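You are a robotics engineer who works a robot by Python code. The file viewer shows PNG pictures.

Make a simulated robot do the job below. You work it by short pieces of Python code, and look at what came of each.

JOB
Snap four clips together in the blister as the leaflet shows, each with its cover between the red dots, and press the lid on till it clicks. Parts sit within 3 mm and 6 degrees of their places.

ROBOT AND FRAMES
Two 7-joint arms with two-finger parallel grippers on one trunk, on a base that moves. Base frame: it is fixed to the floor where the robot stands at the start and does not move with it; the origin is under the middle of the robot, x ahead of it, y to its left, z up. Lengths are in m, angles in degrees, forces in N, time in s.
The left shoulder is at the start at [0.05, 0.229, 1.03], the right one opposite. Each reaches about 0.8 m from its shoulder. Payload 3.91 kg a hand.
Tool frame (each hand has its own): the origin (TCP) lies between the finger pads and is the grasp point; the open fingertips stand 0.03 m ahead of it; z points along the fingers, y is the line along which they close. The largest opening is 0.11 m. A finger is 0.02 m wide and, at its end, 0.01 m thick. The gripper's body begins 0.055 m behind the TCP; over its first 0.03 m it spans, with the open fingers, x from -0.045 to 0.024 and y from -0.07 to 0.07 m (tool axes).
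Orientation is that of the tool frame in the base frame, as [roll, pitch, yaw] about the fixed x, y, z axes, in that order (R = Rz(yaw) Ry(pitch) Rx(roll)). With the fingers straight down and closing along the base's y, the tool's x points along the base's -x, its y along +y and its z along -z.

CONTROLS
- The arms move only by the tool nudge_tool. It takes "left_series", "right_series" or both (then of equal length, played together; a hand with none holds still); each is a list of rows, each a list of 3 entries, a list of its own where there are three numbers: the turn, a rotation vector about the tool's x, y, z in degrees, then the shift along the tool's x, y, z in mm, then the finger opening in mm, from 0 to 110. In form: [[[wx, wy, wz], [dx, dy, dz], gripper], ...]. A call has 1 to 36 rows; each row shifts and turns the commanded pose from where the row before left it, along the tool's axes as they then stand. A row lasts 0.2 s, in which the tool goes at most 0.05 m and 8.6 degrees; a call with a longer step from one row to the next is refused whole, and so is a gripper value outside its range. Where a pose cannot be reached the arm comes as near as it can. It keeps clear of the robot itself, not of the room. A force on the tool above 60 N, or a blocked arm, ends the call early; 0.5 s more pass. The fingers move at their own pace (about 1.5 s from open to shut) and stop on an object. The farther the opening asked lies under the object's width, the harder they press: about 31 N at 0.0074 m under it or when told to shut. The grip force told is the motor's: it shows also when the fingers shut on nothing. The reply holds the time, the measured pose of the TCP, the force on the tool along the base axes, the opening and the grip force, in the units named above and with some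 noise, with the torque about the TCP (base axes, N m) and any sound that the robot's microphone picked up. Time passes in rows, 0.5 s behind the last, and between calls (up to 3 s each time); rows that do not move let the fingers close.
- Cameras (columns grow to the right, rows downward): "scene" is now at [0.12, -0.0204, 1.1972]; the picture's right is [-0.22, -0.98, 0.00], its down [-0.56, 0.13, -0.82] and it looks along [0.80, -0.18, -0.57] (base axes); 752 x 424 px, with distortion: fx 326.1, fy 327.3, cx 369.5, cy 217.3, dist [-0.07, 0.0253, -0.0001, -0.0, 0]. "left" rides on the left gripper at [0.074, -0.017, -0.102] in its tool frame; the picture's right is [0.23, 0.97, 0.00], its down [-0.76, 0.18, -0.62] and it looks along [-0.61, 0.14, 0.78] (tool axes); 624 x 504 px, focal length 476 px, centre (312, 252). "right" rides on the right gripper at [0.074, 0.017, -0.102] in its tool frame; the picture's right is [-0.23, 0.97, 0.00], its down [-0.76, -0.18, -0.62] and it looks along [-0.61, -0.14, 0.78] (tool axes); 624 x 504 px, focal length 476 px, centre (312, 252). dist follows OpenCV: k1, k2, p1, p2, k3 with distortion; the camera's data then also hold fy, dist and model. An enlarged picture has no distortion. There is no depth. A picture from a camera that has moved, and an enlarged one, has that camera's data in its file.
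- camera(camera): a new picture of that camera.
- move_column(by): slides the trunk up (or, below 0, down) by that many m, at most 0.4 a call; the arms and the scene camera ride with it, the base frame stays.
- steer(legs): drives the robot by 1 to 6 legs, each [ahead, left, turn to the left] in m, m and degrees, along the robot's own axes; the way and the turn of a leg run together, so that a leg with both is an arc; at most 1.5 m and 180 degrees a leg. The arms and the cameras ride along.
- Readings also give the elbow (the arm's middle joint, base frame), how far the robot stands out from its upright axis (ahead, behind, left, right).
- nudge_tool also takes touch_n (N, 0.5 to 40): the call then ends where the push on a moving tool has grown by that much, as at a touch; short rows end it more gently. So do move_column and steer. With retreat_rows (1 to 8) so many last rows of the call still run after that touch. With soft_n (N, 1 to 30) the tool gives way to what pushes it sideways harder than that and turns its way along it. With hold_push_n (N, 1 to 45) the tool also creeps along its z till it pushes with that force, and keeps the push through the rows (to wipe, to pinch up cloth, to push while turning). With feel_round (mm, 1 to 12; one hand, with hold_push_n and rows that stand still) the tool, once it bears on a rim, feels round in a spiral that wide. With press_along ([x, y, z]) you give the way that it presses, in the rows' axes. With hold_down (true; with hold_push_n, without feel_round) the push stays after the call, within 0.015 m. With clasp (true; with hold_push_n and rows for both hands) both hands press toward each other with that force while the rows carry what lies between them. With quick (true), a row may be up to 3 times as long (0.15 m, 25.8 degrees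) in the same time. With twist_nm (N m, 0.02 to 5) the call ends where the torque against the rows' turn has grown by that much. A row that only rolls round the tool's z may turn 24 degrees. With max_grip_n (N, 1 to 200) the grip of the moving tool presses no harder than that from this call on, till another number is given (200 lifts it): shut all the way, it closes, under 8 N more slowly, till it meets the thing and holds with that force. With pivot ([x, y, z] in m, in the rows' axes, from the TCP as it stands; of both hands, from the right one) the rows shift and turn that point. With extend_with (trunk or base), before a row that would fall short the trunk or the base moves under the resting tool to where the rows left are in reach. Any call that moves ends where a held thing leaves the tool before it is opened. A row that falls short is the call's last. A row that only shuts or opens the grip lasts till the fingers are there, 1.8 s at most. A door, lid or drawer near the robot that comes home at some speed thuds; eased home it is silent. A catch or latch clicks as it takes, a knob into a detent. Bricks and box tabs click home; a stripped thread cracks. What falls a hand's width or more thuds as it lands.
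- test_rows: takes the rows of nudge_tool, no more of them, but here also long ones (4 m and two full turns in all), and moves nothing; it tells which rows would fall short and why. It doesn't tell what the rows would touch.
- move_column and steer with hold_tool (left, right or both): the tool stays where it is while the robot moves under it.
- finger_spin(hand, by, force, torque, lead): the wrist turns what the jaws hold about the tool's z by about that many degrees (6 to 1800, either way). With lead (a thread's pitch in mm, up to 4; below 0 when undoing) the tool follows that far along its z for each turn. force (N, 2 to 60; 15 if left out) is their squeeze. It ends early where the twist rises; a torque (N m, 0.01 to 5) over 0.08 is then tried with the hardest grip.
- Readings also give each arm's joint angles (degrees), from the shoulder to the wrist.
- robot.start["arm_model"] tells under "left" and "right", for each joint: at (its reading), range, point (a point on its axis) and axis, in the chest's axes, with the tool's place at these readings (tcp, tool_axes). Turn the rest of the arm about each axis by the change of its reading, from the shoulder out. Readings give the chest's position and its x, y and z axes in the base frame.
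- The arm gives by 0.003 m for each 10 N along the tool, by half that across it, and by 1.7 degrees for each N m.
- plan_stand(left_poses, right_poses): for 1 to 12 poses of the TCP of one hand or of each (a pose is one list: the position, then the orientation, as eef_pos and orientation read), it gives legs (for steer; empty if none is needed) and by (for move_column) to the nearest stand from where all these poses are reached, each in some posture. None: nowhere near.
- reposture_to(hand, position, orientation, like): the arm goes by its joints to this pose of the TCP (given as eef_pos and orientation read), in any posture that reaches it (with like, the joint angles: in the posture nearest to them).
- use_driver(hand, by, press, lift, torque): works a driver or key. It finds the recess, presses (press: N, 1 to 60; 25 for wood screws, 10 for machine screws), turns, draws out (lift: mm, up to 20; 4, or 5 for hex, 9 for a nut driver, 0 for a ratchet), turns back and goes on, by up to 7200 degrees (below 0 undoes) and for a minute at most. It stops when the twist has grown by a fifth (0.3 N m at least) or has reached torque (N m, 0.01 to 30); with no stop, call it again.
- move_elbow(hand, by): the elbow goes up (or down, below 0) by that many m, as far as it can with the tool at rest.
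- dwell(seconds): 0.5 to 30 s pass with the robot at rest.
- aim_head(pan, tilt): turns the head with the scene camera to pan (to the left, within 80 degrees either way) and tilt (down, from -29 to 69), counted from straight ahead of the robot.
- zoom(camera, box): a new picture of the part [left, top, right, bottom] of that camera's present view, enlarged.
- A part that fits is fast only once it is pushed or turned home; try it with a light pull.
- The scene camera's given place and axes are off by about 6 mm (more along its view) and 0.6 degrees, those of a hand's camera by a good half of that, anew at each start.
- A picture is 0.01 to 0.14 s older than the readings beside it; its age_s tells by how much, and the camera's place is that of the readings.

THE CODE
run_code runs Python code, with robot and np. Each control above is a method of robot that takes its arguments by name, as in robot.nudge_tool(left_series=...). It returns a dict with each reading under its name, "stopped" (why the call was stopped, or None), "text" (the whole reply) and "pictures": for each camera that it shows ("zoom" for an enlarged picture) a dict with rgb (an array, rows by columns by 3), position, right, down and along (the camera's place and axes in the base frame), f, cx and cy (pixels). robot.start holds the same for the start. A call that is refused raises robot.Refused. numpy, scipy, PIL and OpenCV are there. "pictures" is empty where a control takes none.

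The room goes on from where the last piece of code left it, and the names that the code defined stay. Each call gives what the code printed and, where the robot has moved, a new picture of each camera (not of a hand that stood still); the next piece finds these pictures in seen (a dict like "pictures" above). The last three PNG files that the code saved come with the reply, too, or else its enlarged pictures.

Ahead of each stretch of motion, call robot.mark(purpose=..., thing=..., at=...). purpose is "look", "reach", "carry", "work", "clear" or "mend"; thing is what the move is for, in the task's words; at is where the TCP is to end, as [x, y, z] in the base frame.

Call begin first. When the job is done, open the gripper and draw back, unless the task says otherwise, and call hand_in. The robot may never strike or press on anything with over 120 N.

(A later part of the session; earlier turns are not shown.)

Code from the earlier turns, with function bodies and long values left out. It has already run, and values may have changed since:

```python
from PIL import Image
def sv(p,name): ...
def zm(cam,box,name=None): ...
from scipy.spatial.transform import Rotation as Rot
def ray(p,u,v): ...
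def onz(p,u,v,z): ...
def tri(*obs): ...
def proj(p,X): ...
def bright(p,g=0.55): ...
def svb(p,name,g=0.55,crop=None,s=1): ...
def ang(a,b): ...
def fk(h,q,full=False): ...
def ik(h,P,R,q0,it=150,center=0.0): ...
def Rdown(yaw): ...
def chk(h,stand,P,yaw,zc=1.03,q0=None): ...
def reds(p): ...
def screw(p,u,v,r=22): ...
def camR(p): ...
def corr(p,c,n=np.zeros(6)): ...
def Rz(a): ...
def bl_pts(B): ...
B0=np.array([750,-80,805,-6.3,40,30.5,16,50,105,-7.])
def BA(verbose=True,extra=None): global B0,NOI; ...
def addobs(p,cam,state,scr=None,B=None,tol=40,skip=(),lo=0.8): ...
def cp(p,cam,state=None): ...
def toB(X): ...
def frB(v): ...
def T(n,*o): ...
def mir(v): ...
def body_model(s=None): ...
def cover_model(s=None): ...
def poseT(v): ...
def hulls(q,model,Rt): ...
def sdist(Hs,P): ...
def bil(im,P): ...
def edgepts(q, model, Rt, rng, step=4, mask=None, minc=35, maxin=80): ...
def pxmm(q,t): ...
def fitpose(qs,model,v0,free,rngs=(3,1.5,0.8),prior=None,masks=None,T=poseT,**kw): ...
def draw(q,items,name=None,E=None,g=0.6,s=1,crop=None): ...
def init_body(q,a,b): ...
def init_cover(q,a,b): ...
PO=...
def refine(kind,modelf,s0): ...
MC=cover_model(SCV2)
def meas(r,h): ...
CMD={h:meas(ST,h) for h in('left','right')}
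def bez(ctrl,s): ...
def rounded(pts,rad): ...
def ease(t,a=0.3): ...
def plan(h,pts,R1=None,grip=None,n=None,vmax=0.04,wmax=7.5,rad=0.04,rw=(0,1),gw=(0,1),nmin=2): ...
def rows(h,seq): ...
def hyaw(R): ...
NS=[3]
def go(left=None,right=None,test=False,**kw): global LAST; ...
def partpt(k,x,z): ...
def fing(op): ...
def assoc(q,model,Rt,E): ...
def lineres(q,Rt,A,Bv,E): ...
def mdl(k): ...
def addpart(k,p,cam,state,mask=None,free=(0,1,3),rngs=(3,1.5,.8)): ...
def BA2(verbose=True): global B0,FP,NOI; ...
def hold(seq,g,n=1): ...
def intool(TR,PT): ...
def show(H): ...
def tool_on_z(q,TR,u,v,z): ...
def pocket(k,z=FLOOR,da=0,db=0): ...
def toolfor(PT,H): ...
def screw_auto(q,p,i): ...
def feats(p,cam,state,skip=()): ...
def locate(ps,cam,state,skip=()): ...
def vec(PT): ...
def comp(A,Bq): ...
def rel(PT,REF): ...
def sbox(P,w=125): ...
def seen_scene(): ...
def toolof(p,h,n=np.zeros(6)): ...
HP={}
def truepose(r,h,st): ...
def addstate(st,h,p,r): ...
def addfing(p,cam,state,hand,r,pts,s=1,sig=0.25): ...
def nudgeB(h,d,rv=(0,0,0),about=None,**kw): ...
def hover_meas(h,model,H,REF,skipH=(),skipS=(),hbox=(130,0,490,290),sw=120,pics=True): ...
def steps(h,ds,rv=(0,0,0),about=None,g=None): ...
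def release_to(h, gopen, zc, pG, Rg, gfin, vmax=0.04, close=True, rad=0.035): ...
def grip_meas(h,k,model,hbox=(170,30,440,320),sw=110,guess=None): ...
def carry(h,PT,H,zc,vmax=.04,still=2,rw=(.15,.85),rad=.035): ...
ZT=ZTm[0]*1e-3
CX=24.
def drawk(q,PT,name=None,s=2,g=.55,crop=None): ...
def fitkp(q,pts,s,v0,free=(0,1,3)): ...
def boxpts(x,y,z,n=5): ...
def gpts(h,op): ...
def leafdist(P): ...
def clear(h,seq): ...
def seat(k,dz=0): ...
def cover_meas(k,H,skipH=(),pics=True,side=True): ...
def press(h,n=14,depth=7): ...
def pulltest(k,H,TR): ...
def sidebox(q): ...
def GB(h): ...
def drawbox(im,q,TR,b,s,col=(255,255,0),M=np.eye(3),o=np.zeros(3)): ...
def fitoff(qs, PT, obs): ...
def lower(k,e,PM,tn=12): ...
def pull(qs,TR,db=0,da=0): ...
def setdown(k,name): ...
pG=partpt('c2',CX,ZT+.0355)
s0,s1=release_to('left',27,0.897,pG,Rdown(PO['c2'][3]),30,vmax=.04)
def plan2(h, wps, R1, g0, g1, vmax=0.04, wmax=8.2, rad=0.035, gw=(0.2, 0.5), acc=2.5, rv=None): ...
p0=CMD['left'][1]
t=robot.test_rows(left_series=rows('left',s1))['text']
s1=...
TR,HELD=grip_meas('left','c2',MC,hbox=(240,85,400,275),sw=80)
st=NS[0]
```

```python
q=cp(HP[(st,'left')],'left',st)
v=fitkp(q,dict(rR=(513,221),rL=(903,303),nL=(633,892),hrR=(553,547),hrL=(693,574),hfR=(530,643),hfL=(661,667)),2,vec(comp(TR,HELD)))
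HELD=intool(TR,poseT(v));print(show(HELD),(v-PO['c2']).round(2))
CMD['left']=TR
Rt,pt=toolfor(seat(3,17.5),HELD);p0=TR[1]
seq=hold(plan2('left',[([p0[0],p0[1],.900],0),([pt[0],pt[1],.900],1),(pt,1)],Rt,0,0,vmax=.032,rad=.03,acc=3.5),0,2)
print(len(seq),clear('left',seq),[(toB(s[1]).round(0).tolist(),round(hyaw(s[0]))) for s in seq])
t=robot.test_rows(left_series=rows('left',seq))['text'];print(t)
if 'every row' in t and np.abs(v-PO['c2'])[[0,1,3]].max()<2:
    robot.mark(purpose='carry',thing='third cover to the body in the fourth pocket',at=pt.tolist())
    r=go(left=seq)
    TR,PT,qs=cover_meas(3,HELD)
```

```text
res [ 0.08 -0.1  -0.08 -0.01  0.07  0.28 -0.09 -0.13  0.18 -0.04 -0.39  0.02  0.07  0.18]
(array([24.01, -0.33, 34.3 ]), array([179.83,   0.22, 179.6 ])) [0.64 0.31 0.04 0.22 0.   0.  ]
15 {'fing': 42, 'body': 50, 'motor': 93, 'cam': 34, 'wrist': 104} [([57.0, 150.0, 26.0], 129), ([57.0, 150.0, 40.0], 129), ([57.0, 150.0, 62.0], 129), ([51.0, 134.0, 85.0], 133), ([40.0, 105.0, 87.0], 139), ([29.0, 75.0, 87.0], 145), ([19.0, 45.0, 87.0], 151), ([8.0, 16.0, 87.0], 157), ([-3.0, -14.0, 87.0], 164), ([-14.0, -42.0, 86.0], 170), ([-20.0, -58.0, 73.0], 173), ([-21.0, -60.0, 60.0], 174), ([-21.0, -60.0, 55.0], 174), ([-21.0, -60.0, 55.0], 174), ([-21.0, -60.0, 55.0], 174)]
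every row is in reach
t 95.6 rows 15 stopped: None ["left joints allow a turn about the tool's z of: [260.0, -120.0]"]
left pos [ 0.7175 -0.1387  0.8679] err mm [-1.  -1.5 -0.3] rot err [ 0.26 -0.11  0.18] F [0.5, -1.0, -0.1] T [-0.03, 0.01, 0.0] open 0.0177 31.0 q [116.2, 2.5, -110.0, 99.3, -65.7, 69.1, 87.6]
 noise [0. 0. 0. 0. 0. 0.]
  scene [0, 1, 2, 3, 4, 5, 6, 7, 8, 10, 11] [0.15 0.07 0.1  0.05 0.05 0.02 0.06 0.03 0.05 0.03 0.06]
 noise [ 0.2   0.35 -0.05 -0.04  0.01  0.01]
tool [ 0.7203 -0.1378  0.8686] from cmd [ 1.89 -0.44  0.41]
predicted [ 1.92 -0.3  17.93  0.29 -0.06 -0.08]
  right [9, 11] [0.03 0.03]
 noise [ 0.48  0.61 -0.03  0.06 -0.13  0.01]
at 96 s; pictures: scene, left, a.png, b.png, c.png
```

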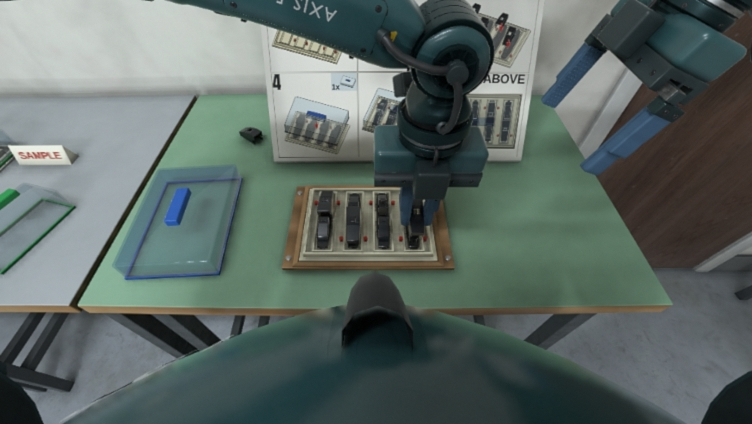

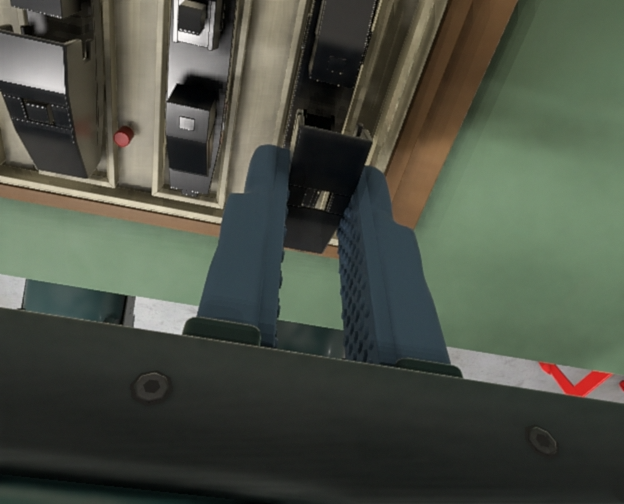

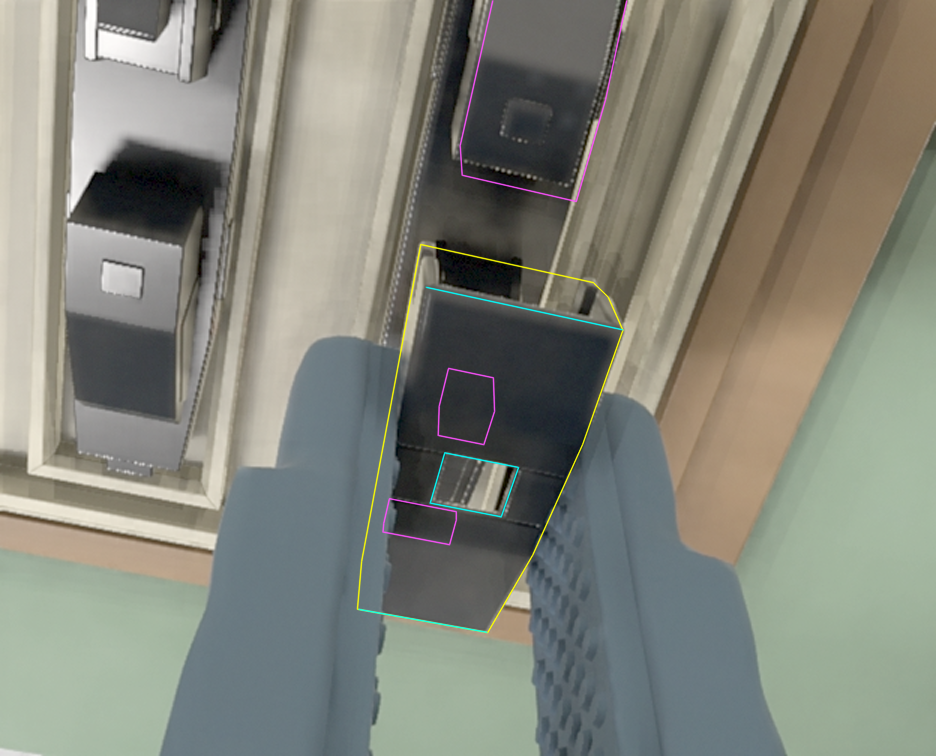

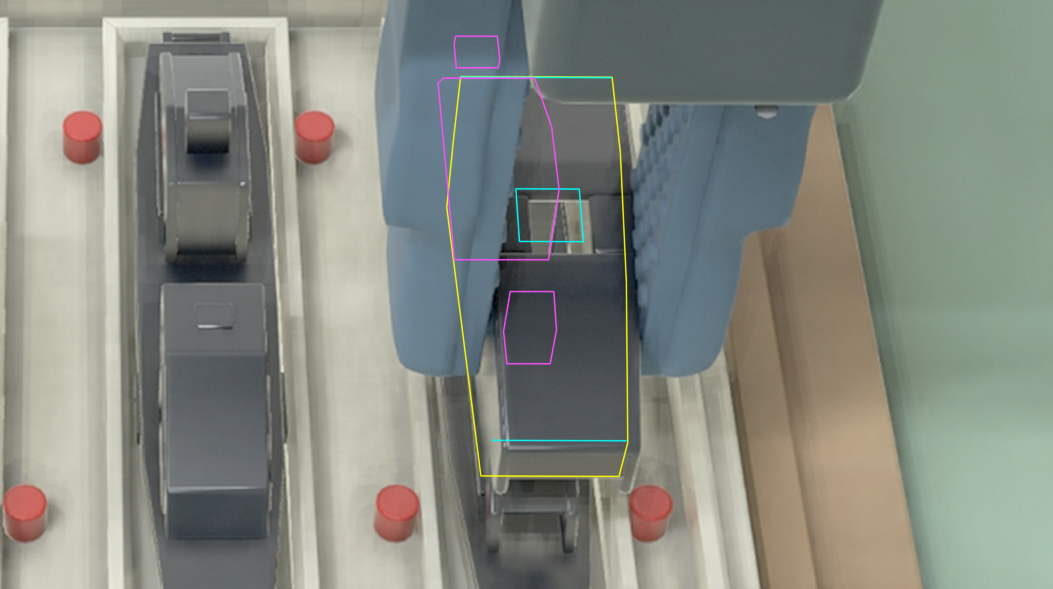

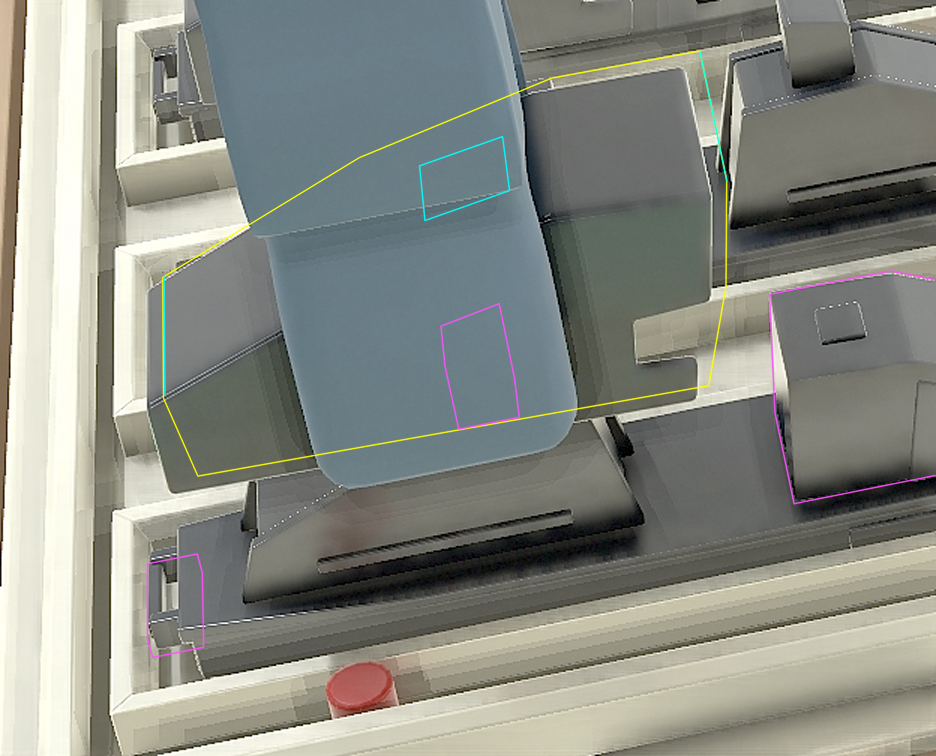

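```python
PM=fitoff(qs,PT,[(2,'rR',684,67,1.5),(2,'rL',710,194,1.5),(2,'nL',149,407,1.5),(2,'nR',149,290,1.5),(1,'nR',504,449,1.4),(1,'nL',638,449,1.4),(1,'hfR',529,253,1.4),(1,'hfL',593,253,1.4),(1,'hrR',526,198,1.4),(1,'hrL',589,198,1.4)])
e=rel(PM,seat(3));print(e.round(2))
ims=[drawk(q,PM,s=1.2) for q in qs]
Image.fromarray(ims[1]).save('a.png');Image.fromarray(ims[2][::-1,::-1]).save('b.png')
```

```text
off [-1.38 -1.22 -0.24] 0.24
[ 0.54 -1.52 17.69  0.29 -0.06 -0.08]
at 96 s; pictures: a.png, b.png
```

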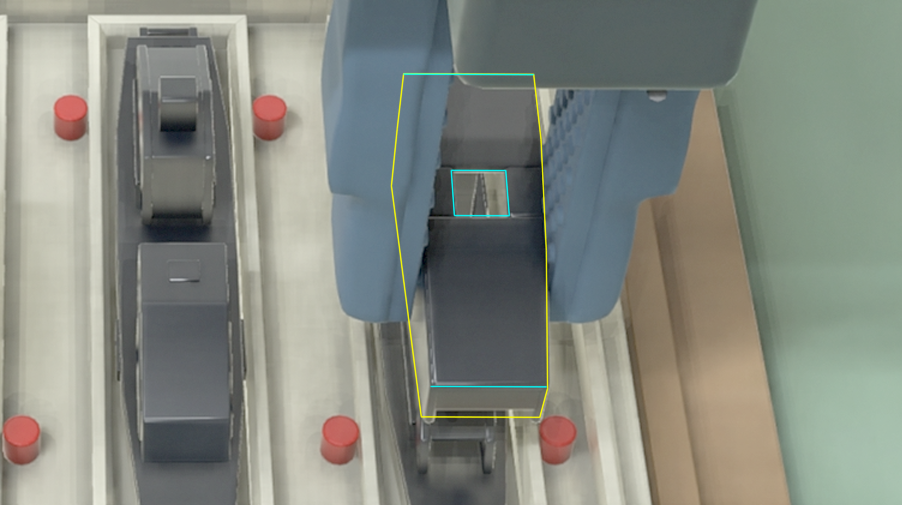

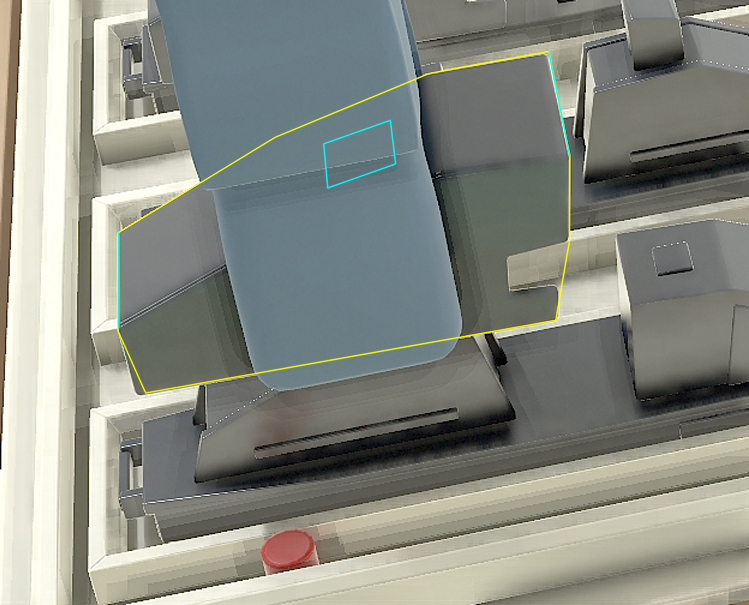

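```python
robot.mark(purpose='work',thing='snap the third cover onto its body',at=toolfor(seat(3),HELD)[1].tolist())
e2=e.copy();e2[1]-=.3;e2[3:]=0
r=lower(3,e2,PM)
TR,PT,qs=cover_meas(3,HELD)
```

```text
t 99.2 rows 16 stopped: stopped in row 15 (left hand): the force on the tool changed by as much as was asked; the commanded pose now lies on the row's line, as far along as the tool got ["left joints allow a turn about the tool's z of: [260.0, -120.0]", 'heard: snap', "stopped in row 15 (left hand): the force on the tool changed by as much as was asked; the commanded pose now lies on the row's line, as far along as the tool got"]
left pos [ 0.7165 -0.1371  0.8529] err mm [-1.7 -1.8  9.7] rot err [-0.05 -0.18  0.18] F [-0.4, -0.7, 1.9] T [-0.02, 0.02, 0.01] open 0.0177 31.0 q [114.8, 2.3, -111.5, 100.2, -67.7, 67.0, 88.7]
 noise [0. 0. 0. 0. 0. 0.]
  scene [0, 1, 2, 3, 4, 5, 6, 7, 8, 10, 11] [0.1  0.14 0.14 0.07 0.06 0.02 0.08 0.08 0.18 0.18 0.21]
 noise [ 0.21  0.42 -0.33 -0.03  0.01  0.01]
tool [ 0.7178 -0.1351  0.8523] from cmd [-0.32  0.13  9.05]
predicted [-0.82  1.96  1.59  0.   -0.08  0.02]
  right [9, 11] [0.02 0.02]
 noise [ 0.46  0.46  0.01  0.05 -0.12  0.01]
at 99 s; pictures: scene, left, a.png, b.png, c.png
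```

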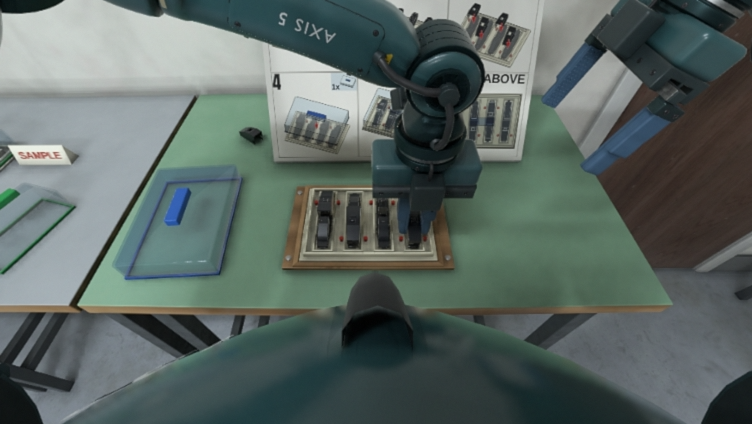

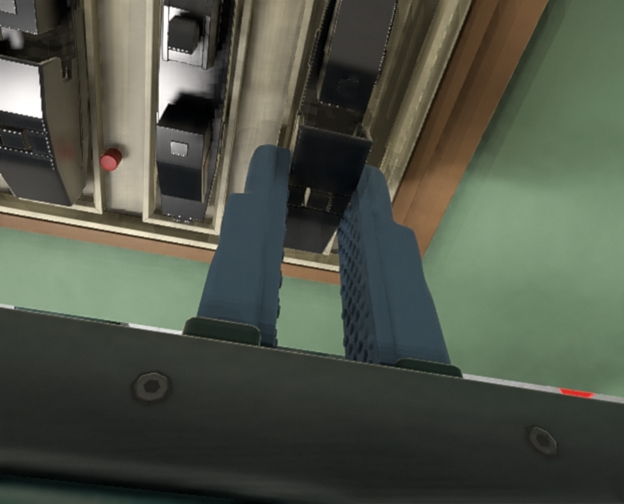

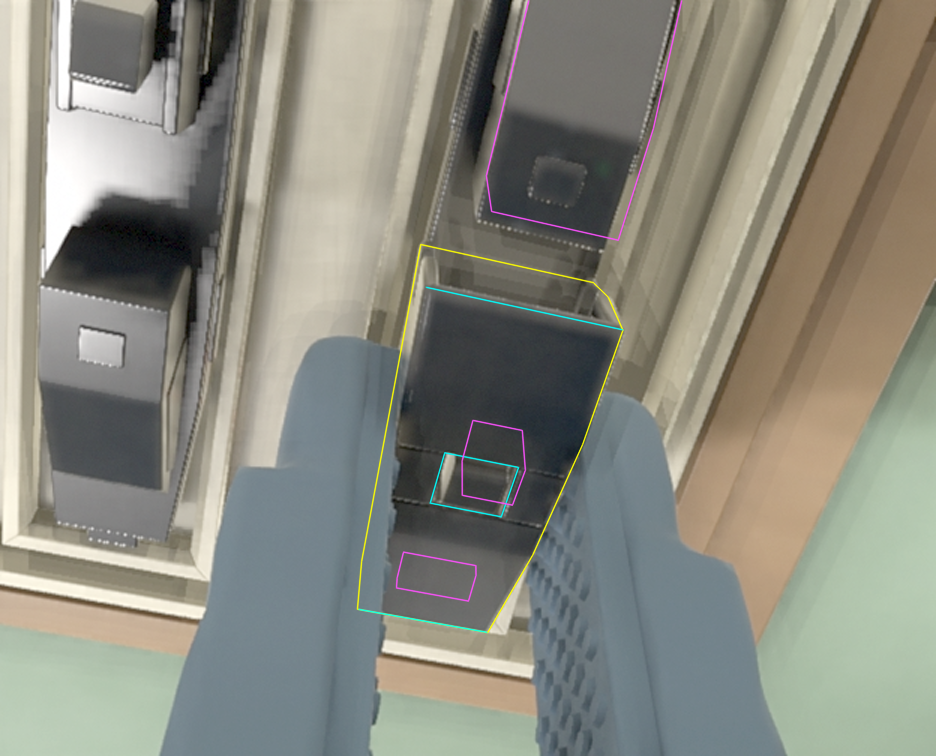

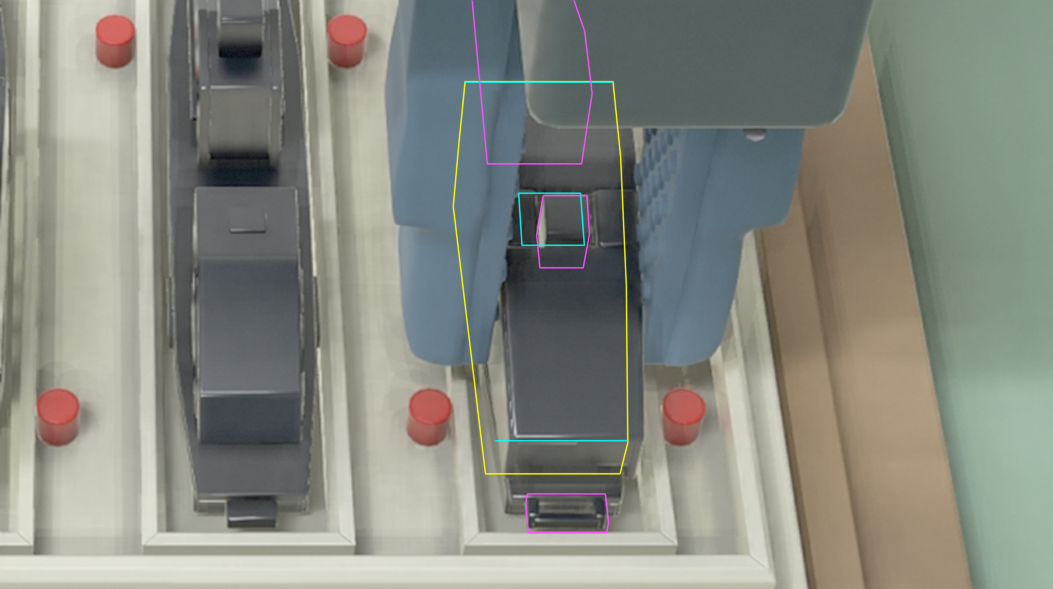

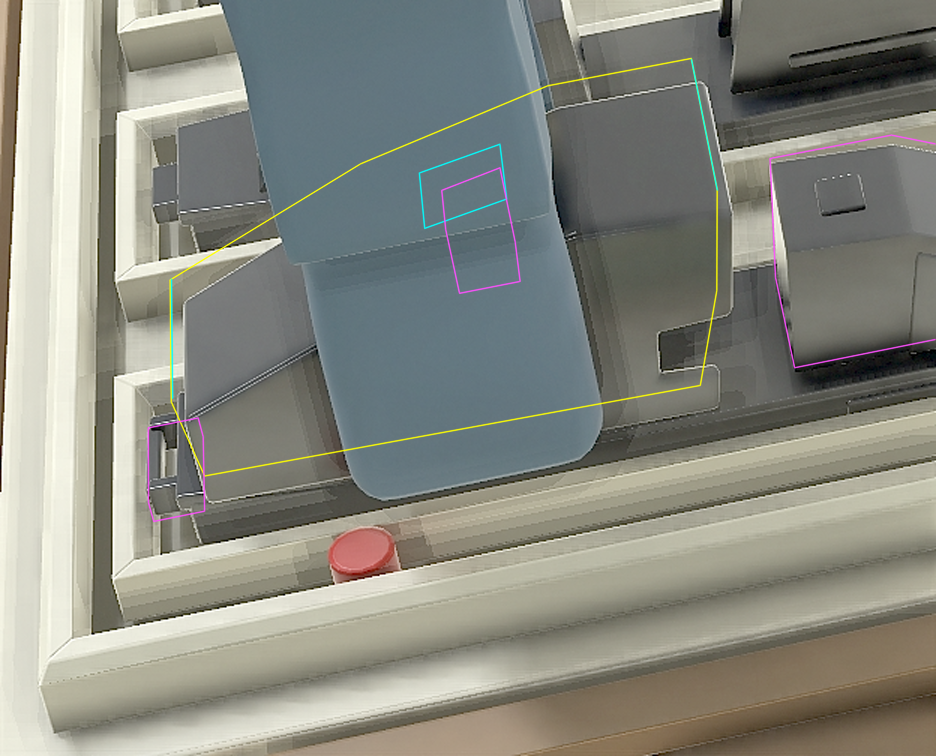

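```python
TR=(TR[0],toolfor(seat(3,.5),HELD)[1]);print(TR[1])
pull(qs,TR)
```

```text
[ 0.7185 -0.1372  0.8512]
t 99.8 rows 3 stopped: None ["left joints allow a turn about the tool's z of: [260.0, -120.0]"]
left pos [ 0.7183 -0.1356  0.8543] err mm [-0.2  1.6  0.1] rot err [-0.04 -0.09  0.06] F [-0.7, 0.1, -0.8] T [0.01, -0.02, -0.01] open 0.0177 30.9 q [115.1, 2.5, -111.4, 100.4, -67.5, 67.3, 88.6]
at 100 s; pictures: scene, b.png
```

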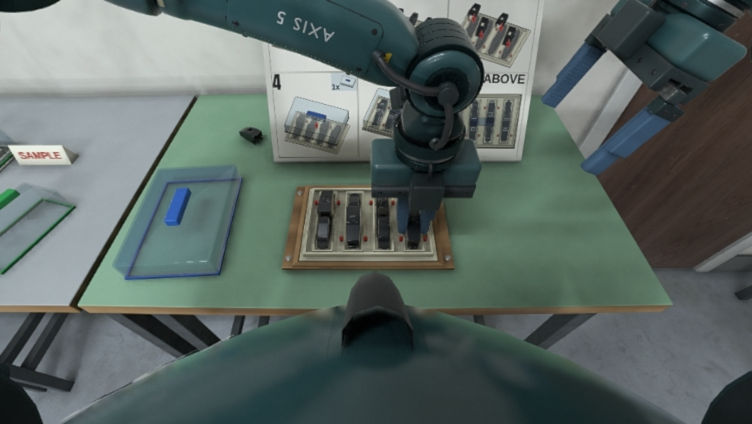

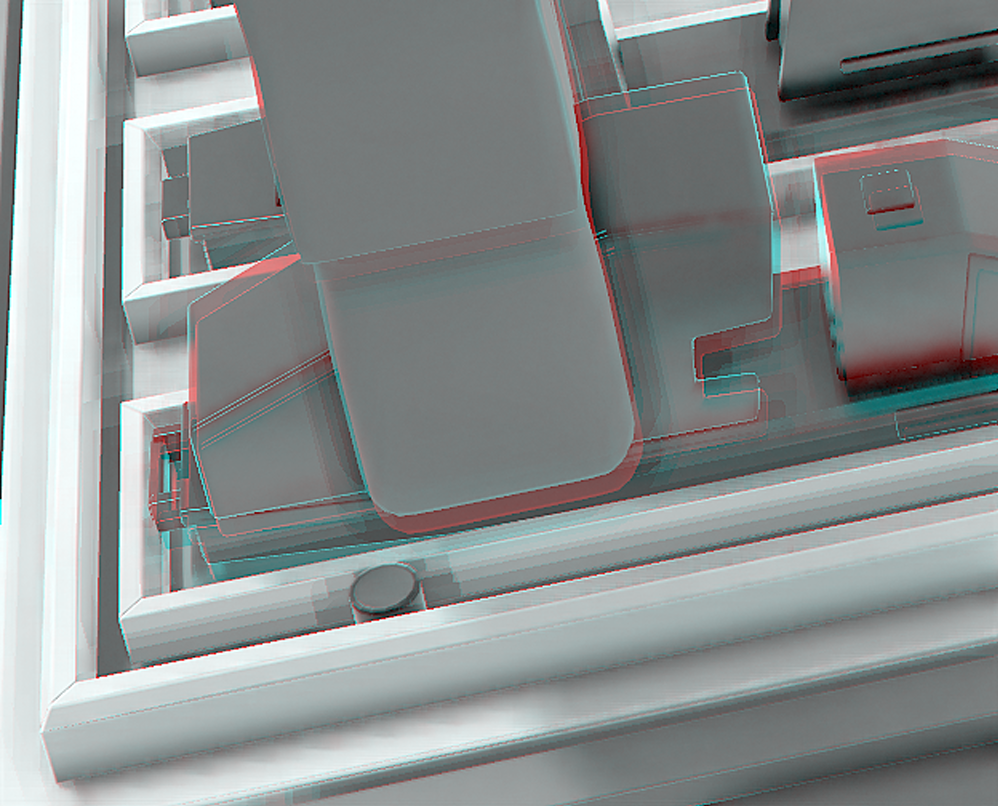

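```python
robot.mark(purpose='carry',thing='third clip back onto the pocket floor',at=(CMD['left'][1]-[0,0,.003]).tolist())
r=go(left=steps('left',[(0,0,-1)]*7),touch_n=4)
CMD['left']=(meas(r,'left')[0],toolfor(seat(3,.5),HELD)[1])
def gpts(h,op):
    s=1 if h=='right' else -1
    cyl=np.array([[r_*np.cos(a),r_*np.sin(a),z] for a in np.linspace(0,6.28,24) for z,r_ in((-110,42),(-130,42),(-150,45),(-170,58),(-190,62),(-220,58))])
    return dict(fing=boxpts((-10,10),(-op/2-17,op/2+17),(-55,30)),body=boxpts((-26,26),(-58,58),(-108,-55)),motor=boxpts((-46,0),(-21,21),(-105,-55)),cam=boxpts((58,100),(s*17-20,s*17+20),(-135,-86)),wrist=cyl)
def leafdist(P):
    d1=(P[:,0]-128)*-.846+(P[:,2]+7)*.533;d2=np.maximum(P[:,1]-161,-263-P[:,1]);d3=P[:,2]-258
    d1=np.minimum(d1,(P[:,0]-128)*-.862+(P[:,2]+7)*.507)
    D=np.c_[d1,d2,d3];return np.where((D>0).any(1),np.linalg.norm(np.maximum(D,0),axis=1),D.max(1))
p0=CMD['left'][1]
for tilt in(0,10,15,20):
    Rg=Rdown(PO['c3'][3]+180)@Rot.from_euler('y',-tilt,degrees=True).as_matrix()
    pG=partpt('c3',23.5,ZT+.007)-Rg[:,2]*.030
    pA=pG+Rz(B0[3])@[0,.012,.062]
    s1=plan2('left',[([p0[0],p0[1],.905],0),(frB([110,215,100]),.8),(pA,1),(pG+[0,0,.025],1),(pG,1)],Rg,27,30,vmax=.04,rad=.04,acc=4)
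    print(tilt,len(s1),clear('left',s1),clear('left',s1[-1:]),robot.test_rows(left_series=rows('left',s1))['text'])
```

```text
t 101.6 rows 7 stopped: stopped in row 7 (left hand): the force on the tool changed by as much as was asked; the commanded pose now lies on the row's line, as far along as the tool got ["left joints allow a turn about the tool's z of: [260.0, -120.0]", "stopped in row 7 (left hand): the force on the tool changed by as much as was asked; the commanded pose now lies on the row's line, as far along as the tool got"]
left pos [ 0.7176 -0.1368  0.8522] err mm [-0.9  0.4  5. ] rot err [-0.04 -0.09  0.16] F [0.4, -0.5, 1.3] T [0.0, 0.02, 0.03] open 0.0177 30.5 q [114.8, 2.4, -111.5, 100.4, -67.7, 67.0, 88.7]
0 17 {'fing': 26, 'body': -3, 'motor': 4, 'cam': 73, 'wrist': 13} {'fing': 26, 'body': -3, 'motor': 4, 'cam': 97, 'wrist': 13} every row is in reach
10 17 {'fing': 26, 'body': 9, 'motor': 16, 'cam': 66, 'wrist': 27} {'fing': 26, 'body': 9, 'motor': 16, 'cam': 113, 'wrist': 27} every row is in reach
15 17 {'fing': 26, 'body': 15, 'motor': 23, 'cam': 63, 'wrist': 40} {'fing': 26, 'body': 15, 'motor': 23, 'cam': 120, 'wrist': 40} every row is in reach
20 17 {'fing': 26, 'body': 22, 'motor': 29, 'cam': 58, 'wrist': 51} {'fing': 26, 'body': 22, 'motor': 29, 'cam': 126, 'wrist': 51} every row is in reach
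at 102 s; pictures: scene
```

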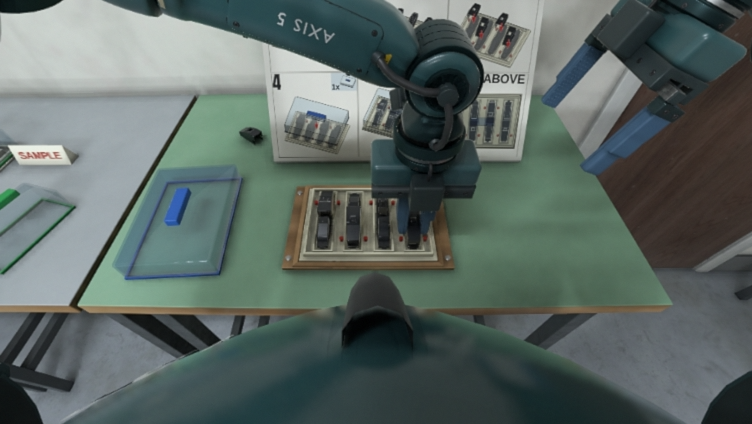

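```python
tilt=18
Rg=Rdown(PO['c3'][3]+180)@Rot.from_euler('y',-tilt,degrees=True).as_matrix()
pG=partpt('c3',23.5,ZT+.0075)-Rg[:,2]*.030
pA=pG+Rz(B0[3])@[0,.006,.035]
s1=plan2('left',[([p0[0],p0[1],.905],0),(frB([105,210,102]),.8),(pG+Rz(B0[3])@[0,.016,.07],1),(pA,1)],Rg,27,30,vmax=.036,rad=.04,acc=4)
print(len(s1),clear('left',s1),[(toB(s[1]).round(0).tolist(),round(hyaw(s[0]))) for s in s1])
robot.mark(purpose='clear',thing='third clip',at=p0.tolist())
r=go(left=[(*CMD['left'],27)])
robot.mark(purpose='reach',thing='fourth cover',at=pA.tolist())
r=go(left=hold(s1,30,1))
st=NS[0];La=zm('left',[190,0,440,240]);Sa=zm('scene',[170,20,340,165])
R,t=toolof(La,'left');Rm,tm=meas(LAST,'left');NOI[(st,'left')]=np.r_[(tm-t)*500,np.degrees(Rot.from_matrix(Rm@R.T).as_rotvec())*.5];addstate(st,'left',La,LAST)
drawk(cp(La,'left',st),poseT(PO['c3']),'a.png',s=1.5);svb(Sa,'b.png',.8,s=1.4)
```

```text
17 {'fing': 29, 'body': 25, 'motor': 32, 'cam': 60, 'wrist': 53} [([-21.0, -60.0, 43.0], 174), ([-21.0, -60.0, 56.0], 174), ([-18.0, -55.0, 77.0], 175), ([-7.0, -32.0, 93.0], 178), ([8.0, 1.0, 94.0], -177), ([23.0, 33.0, 96.0], -172), ([38.0, 65.0, 97.0], -167), ([52.0, 97.0, 98.0], -162), ([67.0, 129.0, 99.0], -157), ([82.0, 161.0, 100.0], -152), ([100.0, 192.0, 101.0], -147), ([127.0, 214.0, 100.0], -142), ([161.0, 225.0, 97.0], -138), ([190.0, 232.0, 91.0], -135), ([205.0, 232.0, 75.0], -134), ([206.0, 229.0, 63.0], -134), ([206.0, 227.0, 58.0], -134)]
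t 102.2 rows 1 stopped: None ["left joints allow a turn about the tool's z of: [260.0, -120.0]"]
left pos [ 0.7175 -0.1368  0.8521] err mm [-1.   0.4  0.9] rot err [0. 0. 0.] F [-0.1, 0.2, 0.0] T [-0.01, -0.01, 0.04] open 0.0267 0.1 q [114.8, 2.4, -111.5, 100.4, -67.7, 67.1, 88.7]
t 105.9 rows 18 stopped: None ["left joints allow a turn about the tool's z of: [240.0, -110.0]"]
left pos [0.975 0.126 0.873] err mm [0.4 1.  1.7] rot err [ 0.12  0.28 -0.31] F [0.8, -0.1, -0.2] T [0.01, -0.01, 0.01] open 0.0305 0.1 q [101.7, 25.4, -114.9, 45.4, -51.7, 90.6, 68.2]
at 106 s; pictures: scene, left, a.png, b.png
```

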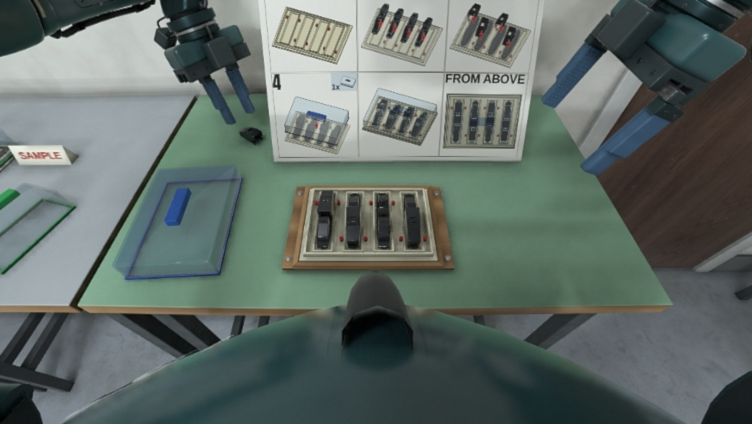

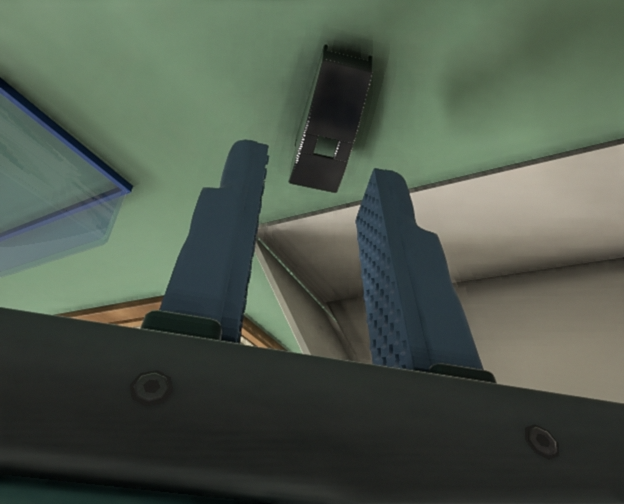

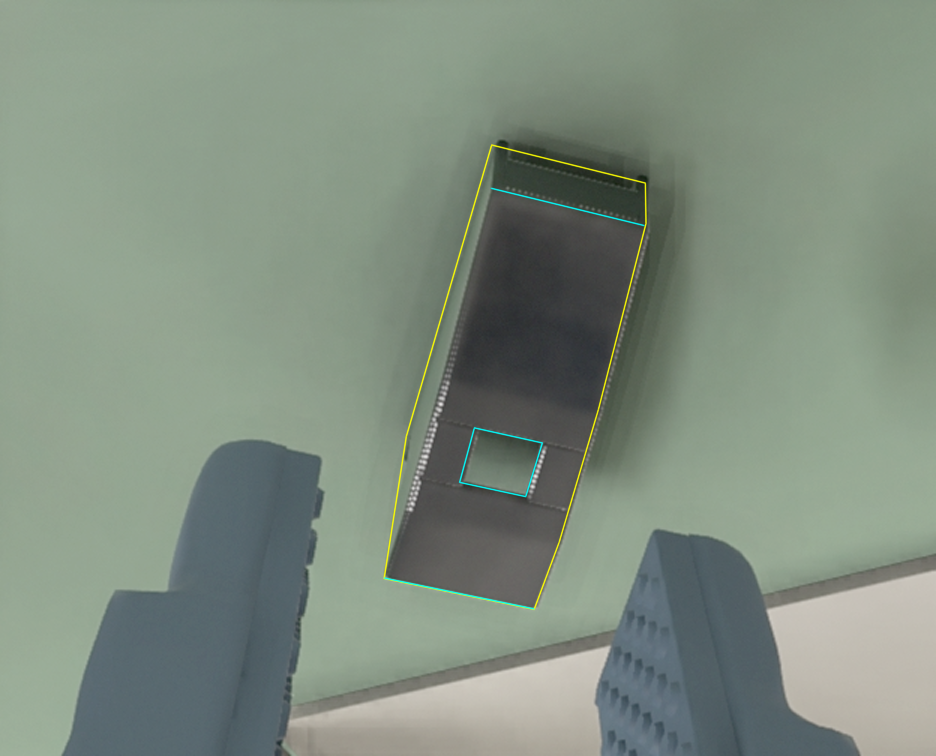

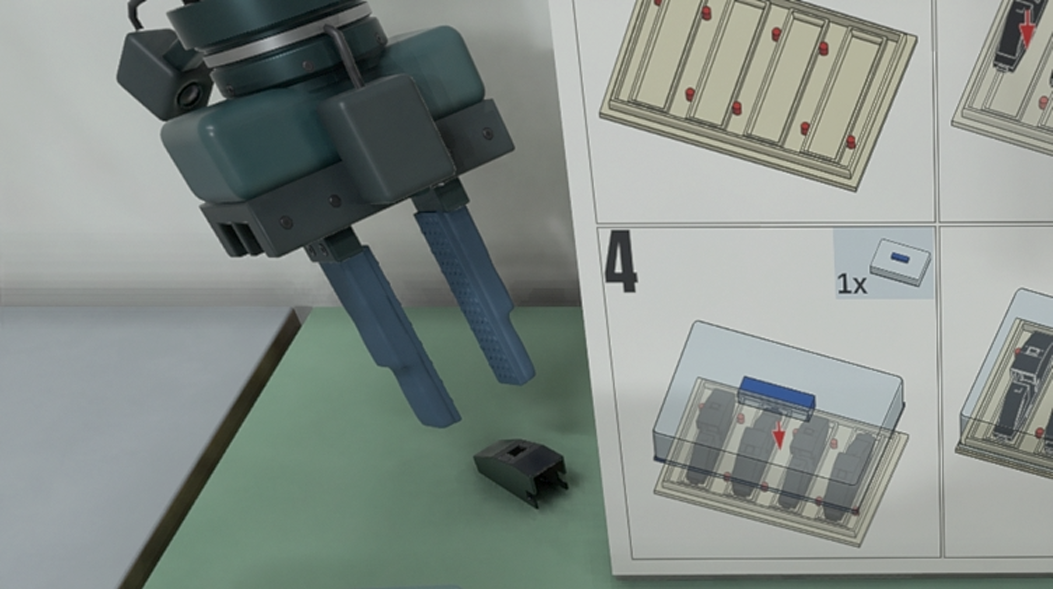

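```python
CMD['left']=truepose(None,'left',st)
seq=plan('left',[pG+[0,0,.02],pG],Rg,vmax=.012,rad=.008);print(clear('left',seq))
robot.mark(purpose='reach',thing='fourth cover',at=pG.tolist())
r=go(left=hold(hold(seq,30,1),0))
TR,HELD=grip_meas('left','c3',MC,hbox=(240,85,400,295),sw=80)
st=NS[0];drawk(cp(HP[(st,'left')],'left',st),poseT(PO['c3']),'a.png');
```

```text
{'fing': 26, 'body': 19, 'motor': 26, 'cam': 123, 'wrist': 46}
t 108.1 rows 7 stopped: None ["left joints allow a turn about the tool's z of: [240.0, -110.0]"]
left pos [0.9736 0.1204 0.8351] err mm [-0.4  1.4 -1.2] rot err [ 0.15 -0.14  0.18] F [0.7, -0.8, 0.3] T [0.01, -0.01, 0.02] open 0.0176 31.5 q [98.6, 25.8, -115.1, 47.5, -52.7, 85.9, 69.1]
  scene [0, 1, 2, 3, 4, 5, 6, 7, 8, 9, 10, 11] [0.18 0.14 0.11 0.08 0.07 0.06 0.03 0.1  0.13 0.1  0.19 0.23]
 noise [-0.    0.95 -0.11 -0.08 -0.01 -0.03]
hand  [-0.56  0.52 -0.03 -0.63] 86 0.133
in tool [-21.9   -0.06  44.23] [-179.6    17.84    0.8 ]
scene [-0.44  0.47 -0.03 -0.52] 43 0.049
tool [0.9744 0.1208 0.8357] from cmd [ 0.47  1.78 -0.65]
at 108 s; pictures: scene, left, b.png, a.png
```

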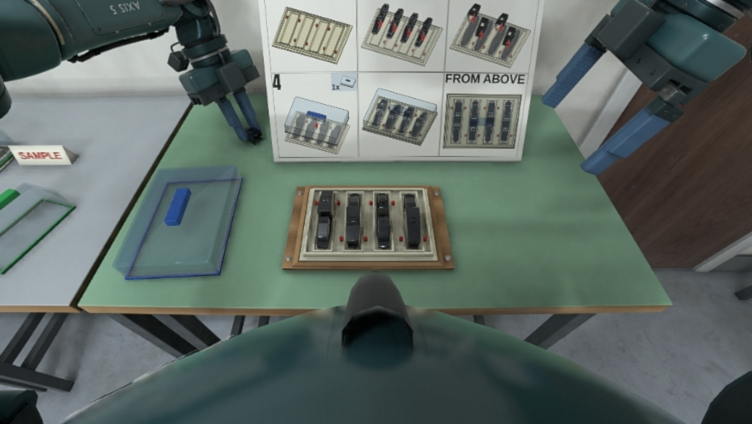

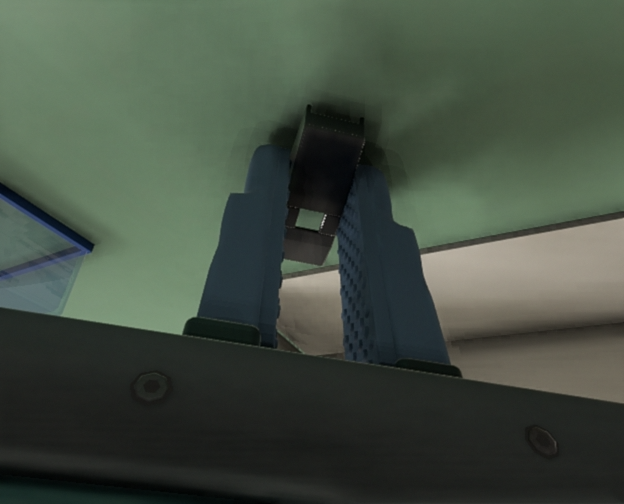

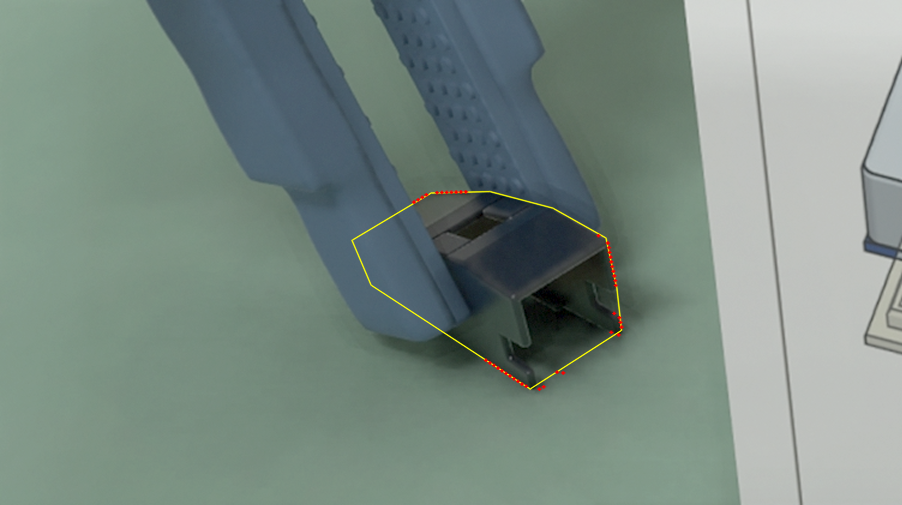

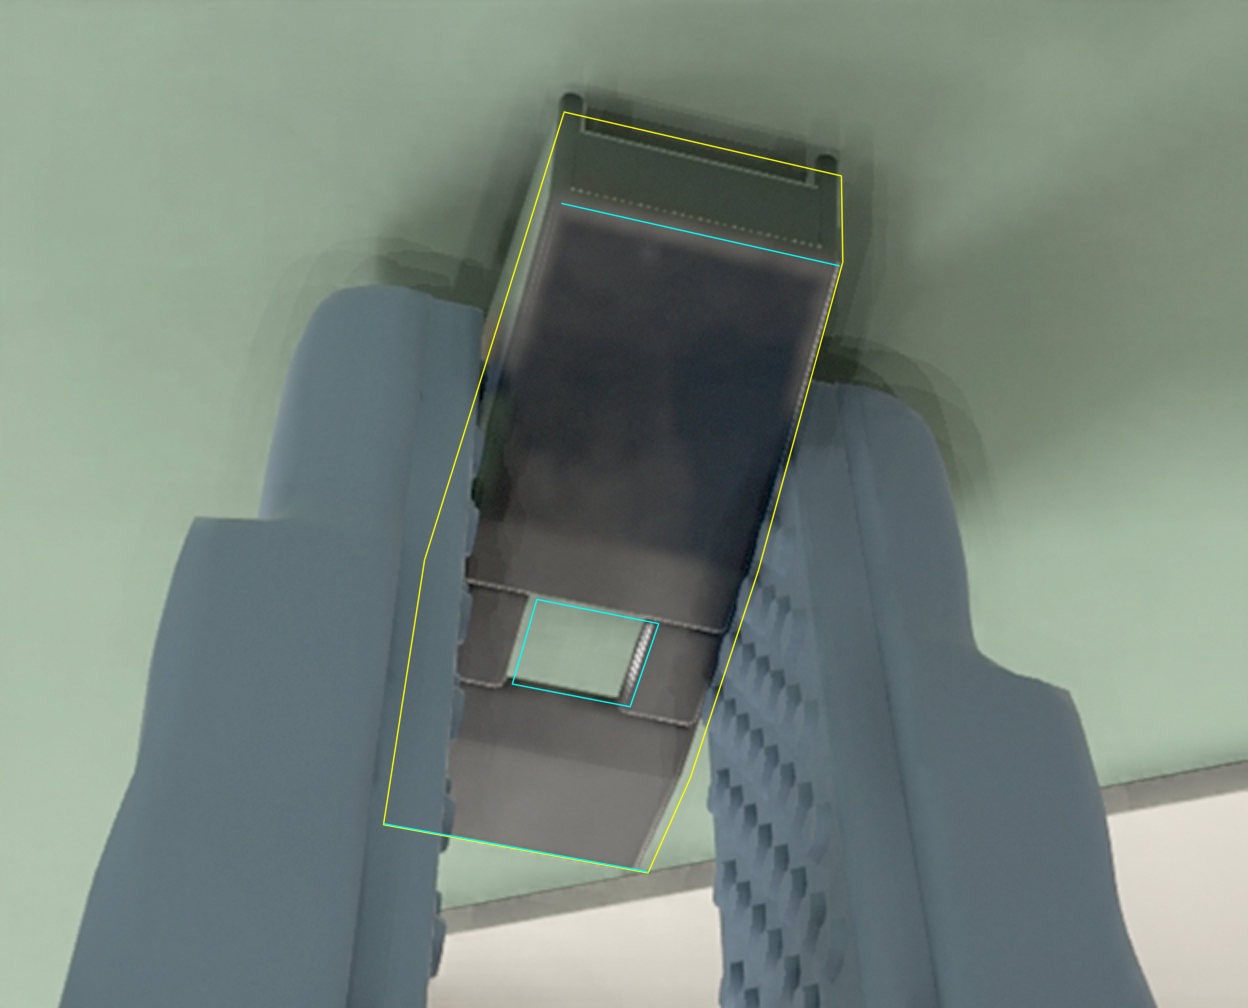

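```python
CMD['left']=TR
Rt,pt=toolfor(seat(2,17.5),HELD);p0=TR[1];print(toB(pt),Rt[:,2]@Rz(B0[3]))
seq=hold(plan2('left',[(p0+Rz(B0[3])@[0,.014,.072],0),(frB([85,200,100]),.1),([pt[0],pt[1],.903],1),(pt,1)],Rt,0,0,vmax=.036,rad=.04,acc=4),0,2)
print(len(seq),clear('left',seq),clear('left',[(*toolfor(seat(2),HELD),18)]),[(toB(s[1]).round(0).tolist(),round(hyaw(s[0]))) for s in seq])
t=robot.test_rows(left_series=rows('left',seq))['text'];print(t)
```

```text
[ 30.4937 -19.5836  56.4857] [-0.3064 -0.0067 -0.9519]
18 {'fing': 31, 'body': 22, 'motor': 29, 'cam': 37, 'wrist': 49} {'fing': 90, 'body': 93, 'motor': 119, 'cam': 29, 'wrist': 88} [([206.0, 224.0, 27.0], -133), ([206.0, 227.0, 40.0], -133), ([206.0, 231.0, 62.0], -134), ([193.0, 232.0, 89.0], -134), ([160.0, 223.0, 97.0], -135), ([126.0, 213.0, 98.0], -137), ([95.0, 196.0, 99.0], -140), ([77.0, 166.0, 98.0], -146), ([68.0, 131.0, 97.0], -153), ([59.0, 97.0, 95.0], -161), ([51.0, 63.0, 94.0], -168), ([42.0, 28.0, 92.0], -175), ([35.0, -2.0, 88.0], 178), ([31.0, -18.0, 74.0], 175), ([30.0, -20.0, 61.0], 175), ([30.0, -20.0, 56.0], 175), ([30.0, -20.0, 56.0], 175), ([30.0, -20.0, 56.0], 175)]
every row is in reach
at 108 s; pictures: scene
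```

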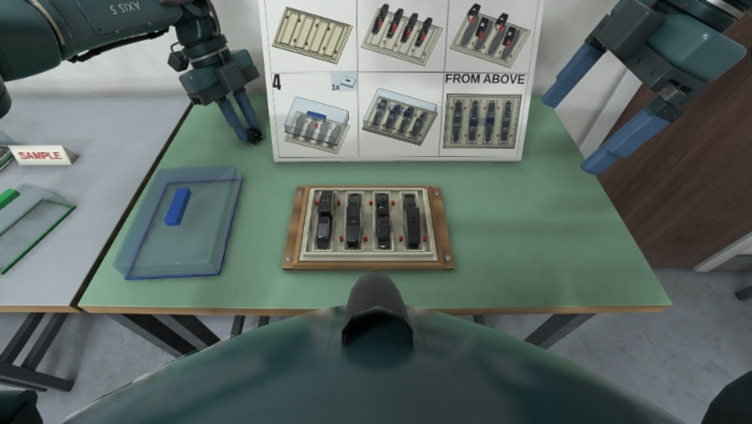

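```python
robot.mark(purpose='carry',thing='fourth cover to the body in the third pocket',at=pt.tolist())
r=go(left=seq)
TR,PT,qs=cover_meas(2,HELD)
```

```text
t 111.8 rows 18 stopped: None ["left joints allow a turn about the tool's z of: [250.0, -130.0]"]
left pos [ 0.7724 -0.1049  0.868 ] err mm [-1.4 -2.8 -1.4] rot err [0.17 0.14 0.32] F [0.8, -0.5, -0.4] T [0.0, -0.04, 0.02] open 0.0176 31.5 q [106.7, 7.4, -108.8, 81.3, -53.5, 83.5, 67.4]
  left [1, 4, 5, 9, 11] [0.08 0.04 0.14 0.06 0.27]
  left [4, 5, 11] [0.01 0.11 0.11]
 noise [-0.84  1.01 -0.97 -0.06 -0.    0.27]
  scene [0, 1, 2, 3, 4, 6, 7, 8, 9, 10, 11] [0.13 0.17 0.12 0.11 0.12 0.05 0.11 0.17 0.14 0.24 0.15]
 noise [ 0.11  1.15 -0.05 -0.11  0.01 -0.04]
tool [ 0.7724 -0.1043  0.8683] from cmd [-1.13 -2.33 -1.08]
predicted [-1.22 -2.72 16.53 -0.06  0.17  0.58]
  right [9, 11] [0.02 0.01]
 noise [ 0.48  0.34  0.23  0.06 -0.1  -0.02]
at 112 s; pictures: scene, left, a.png, b.png, c.png
```

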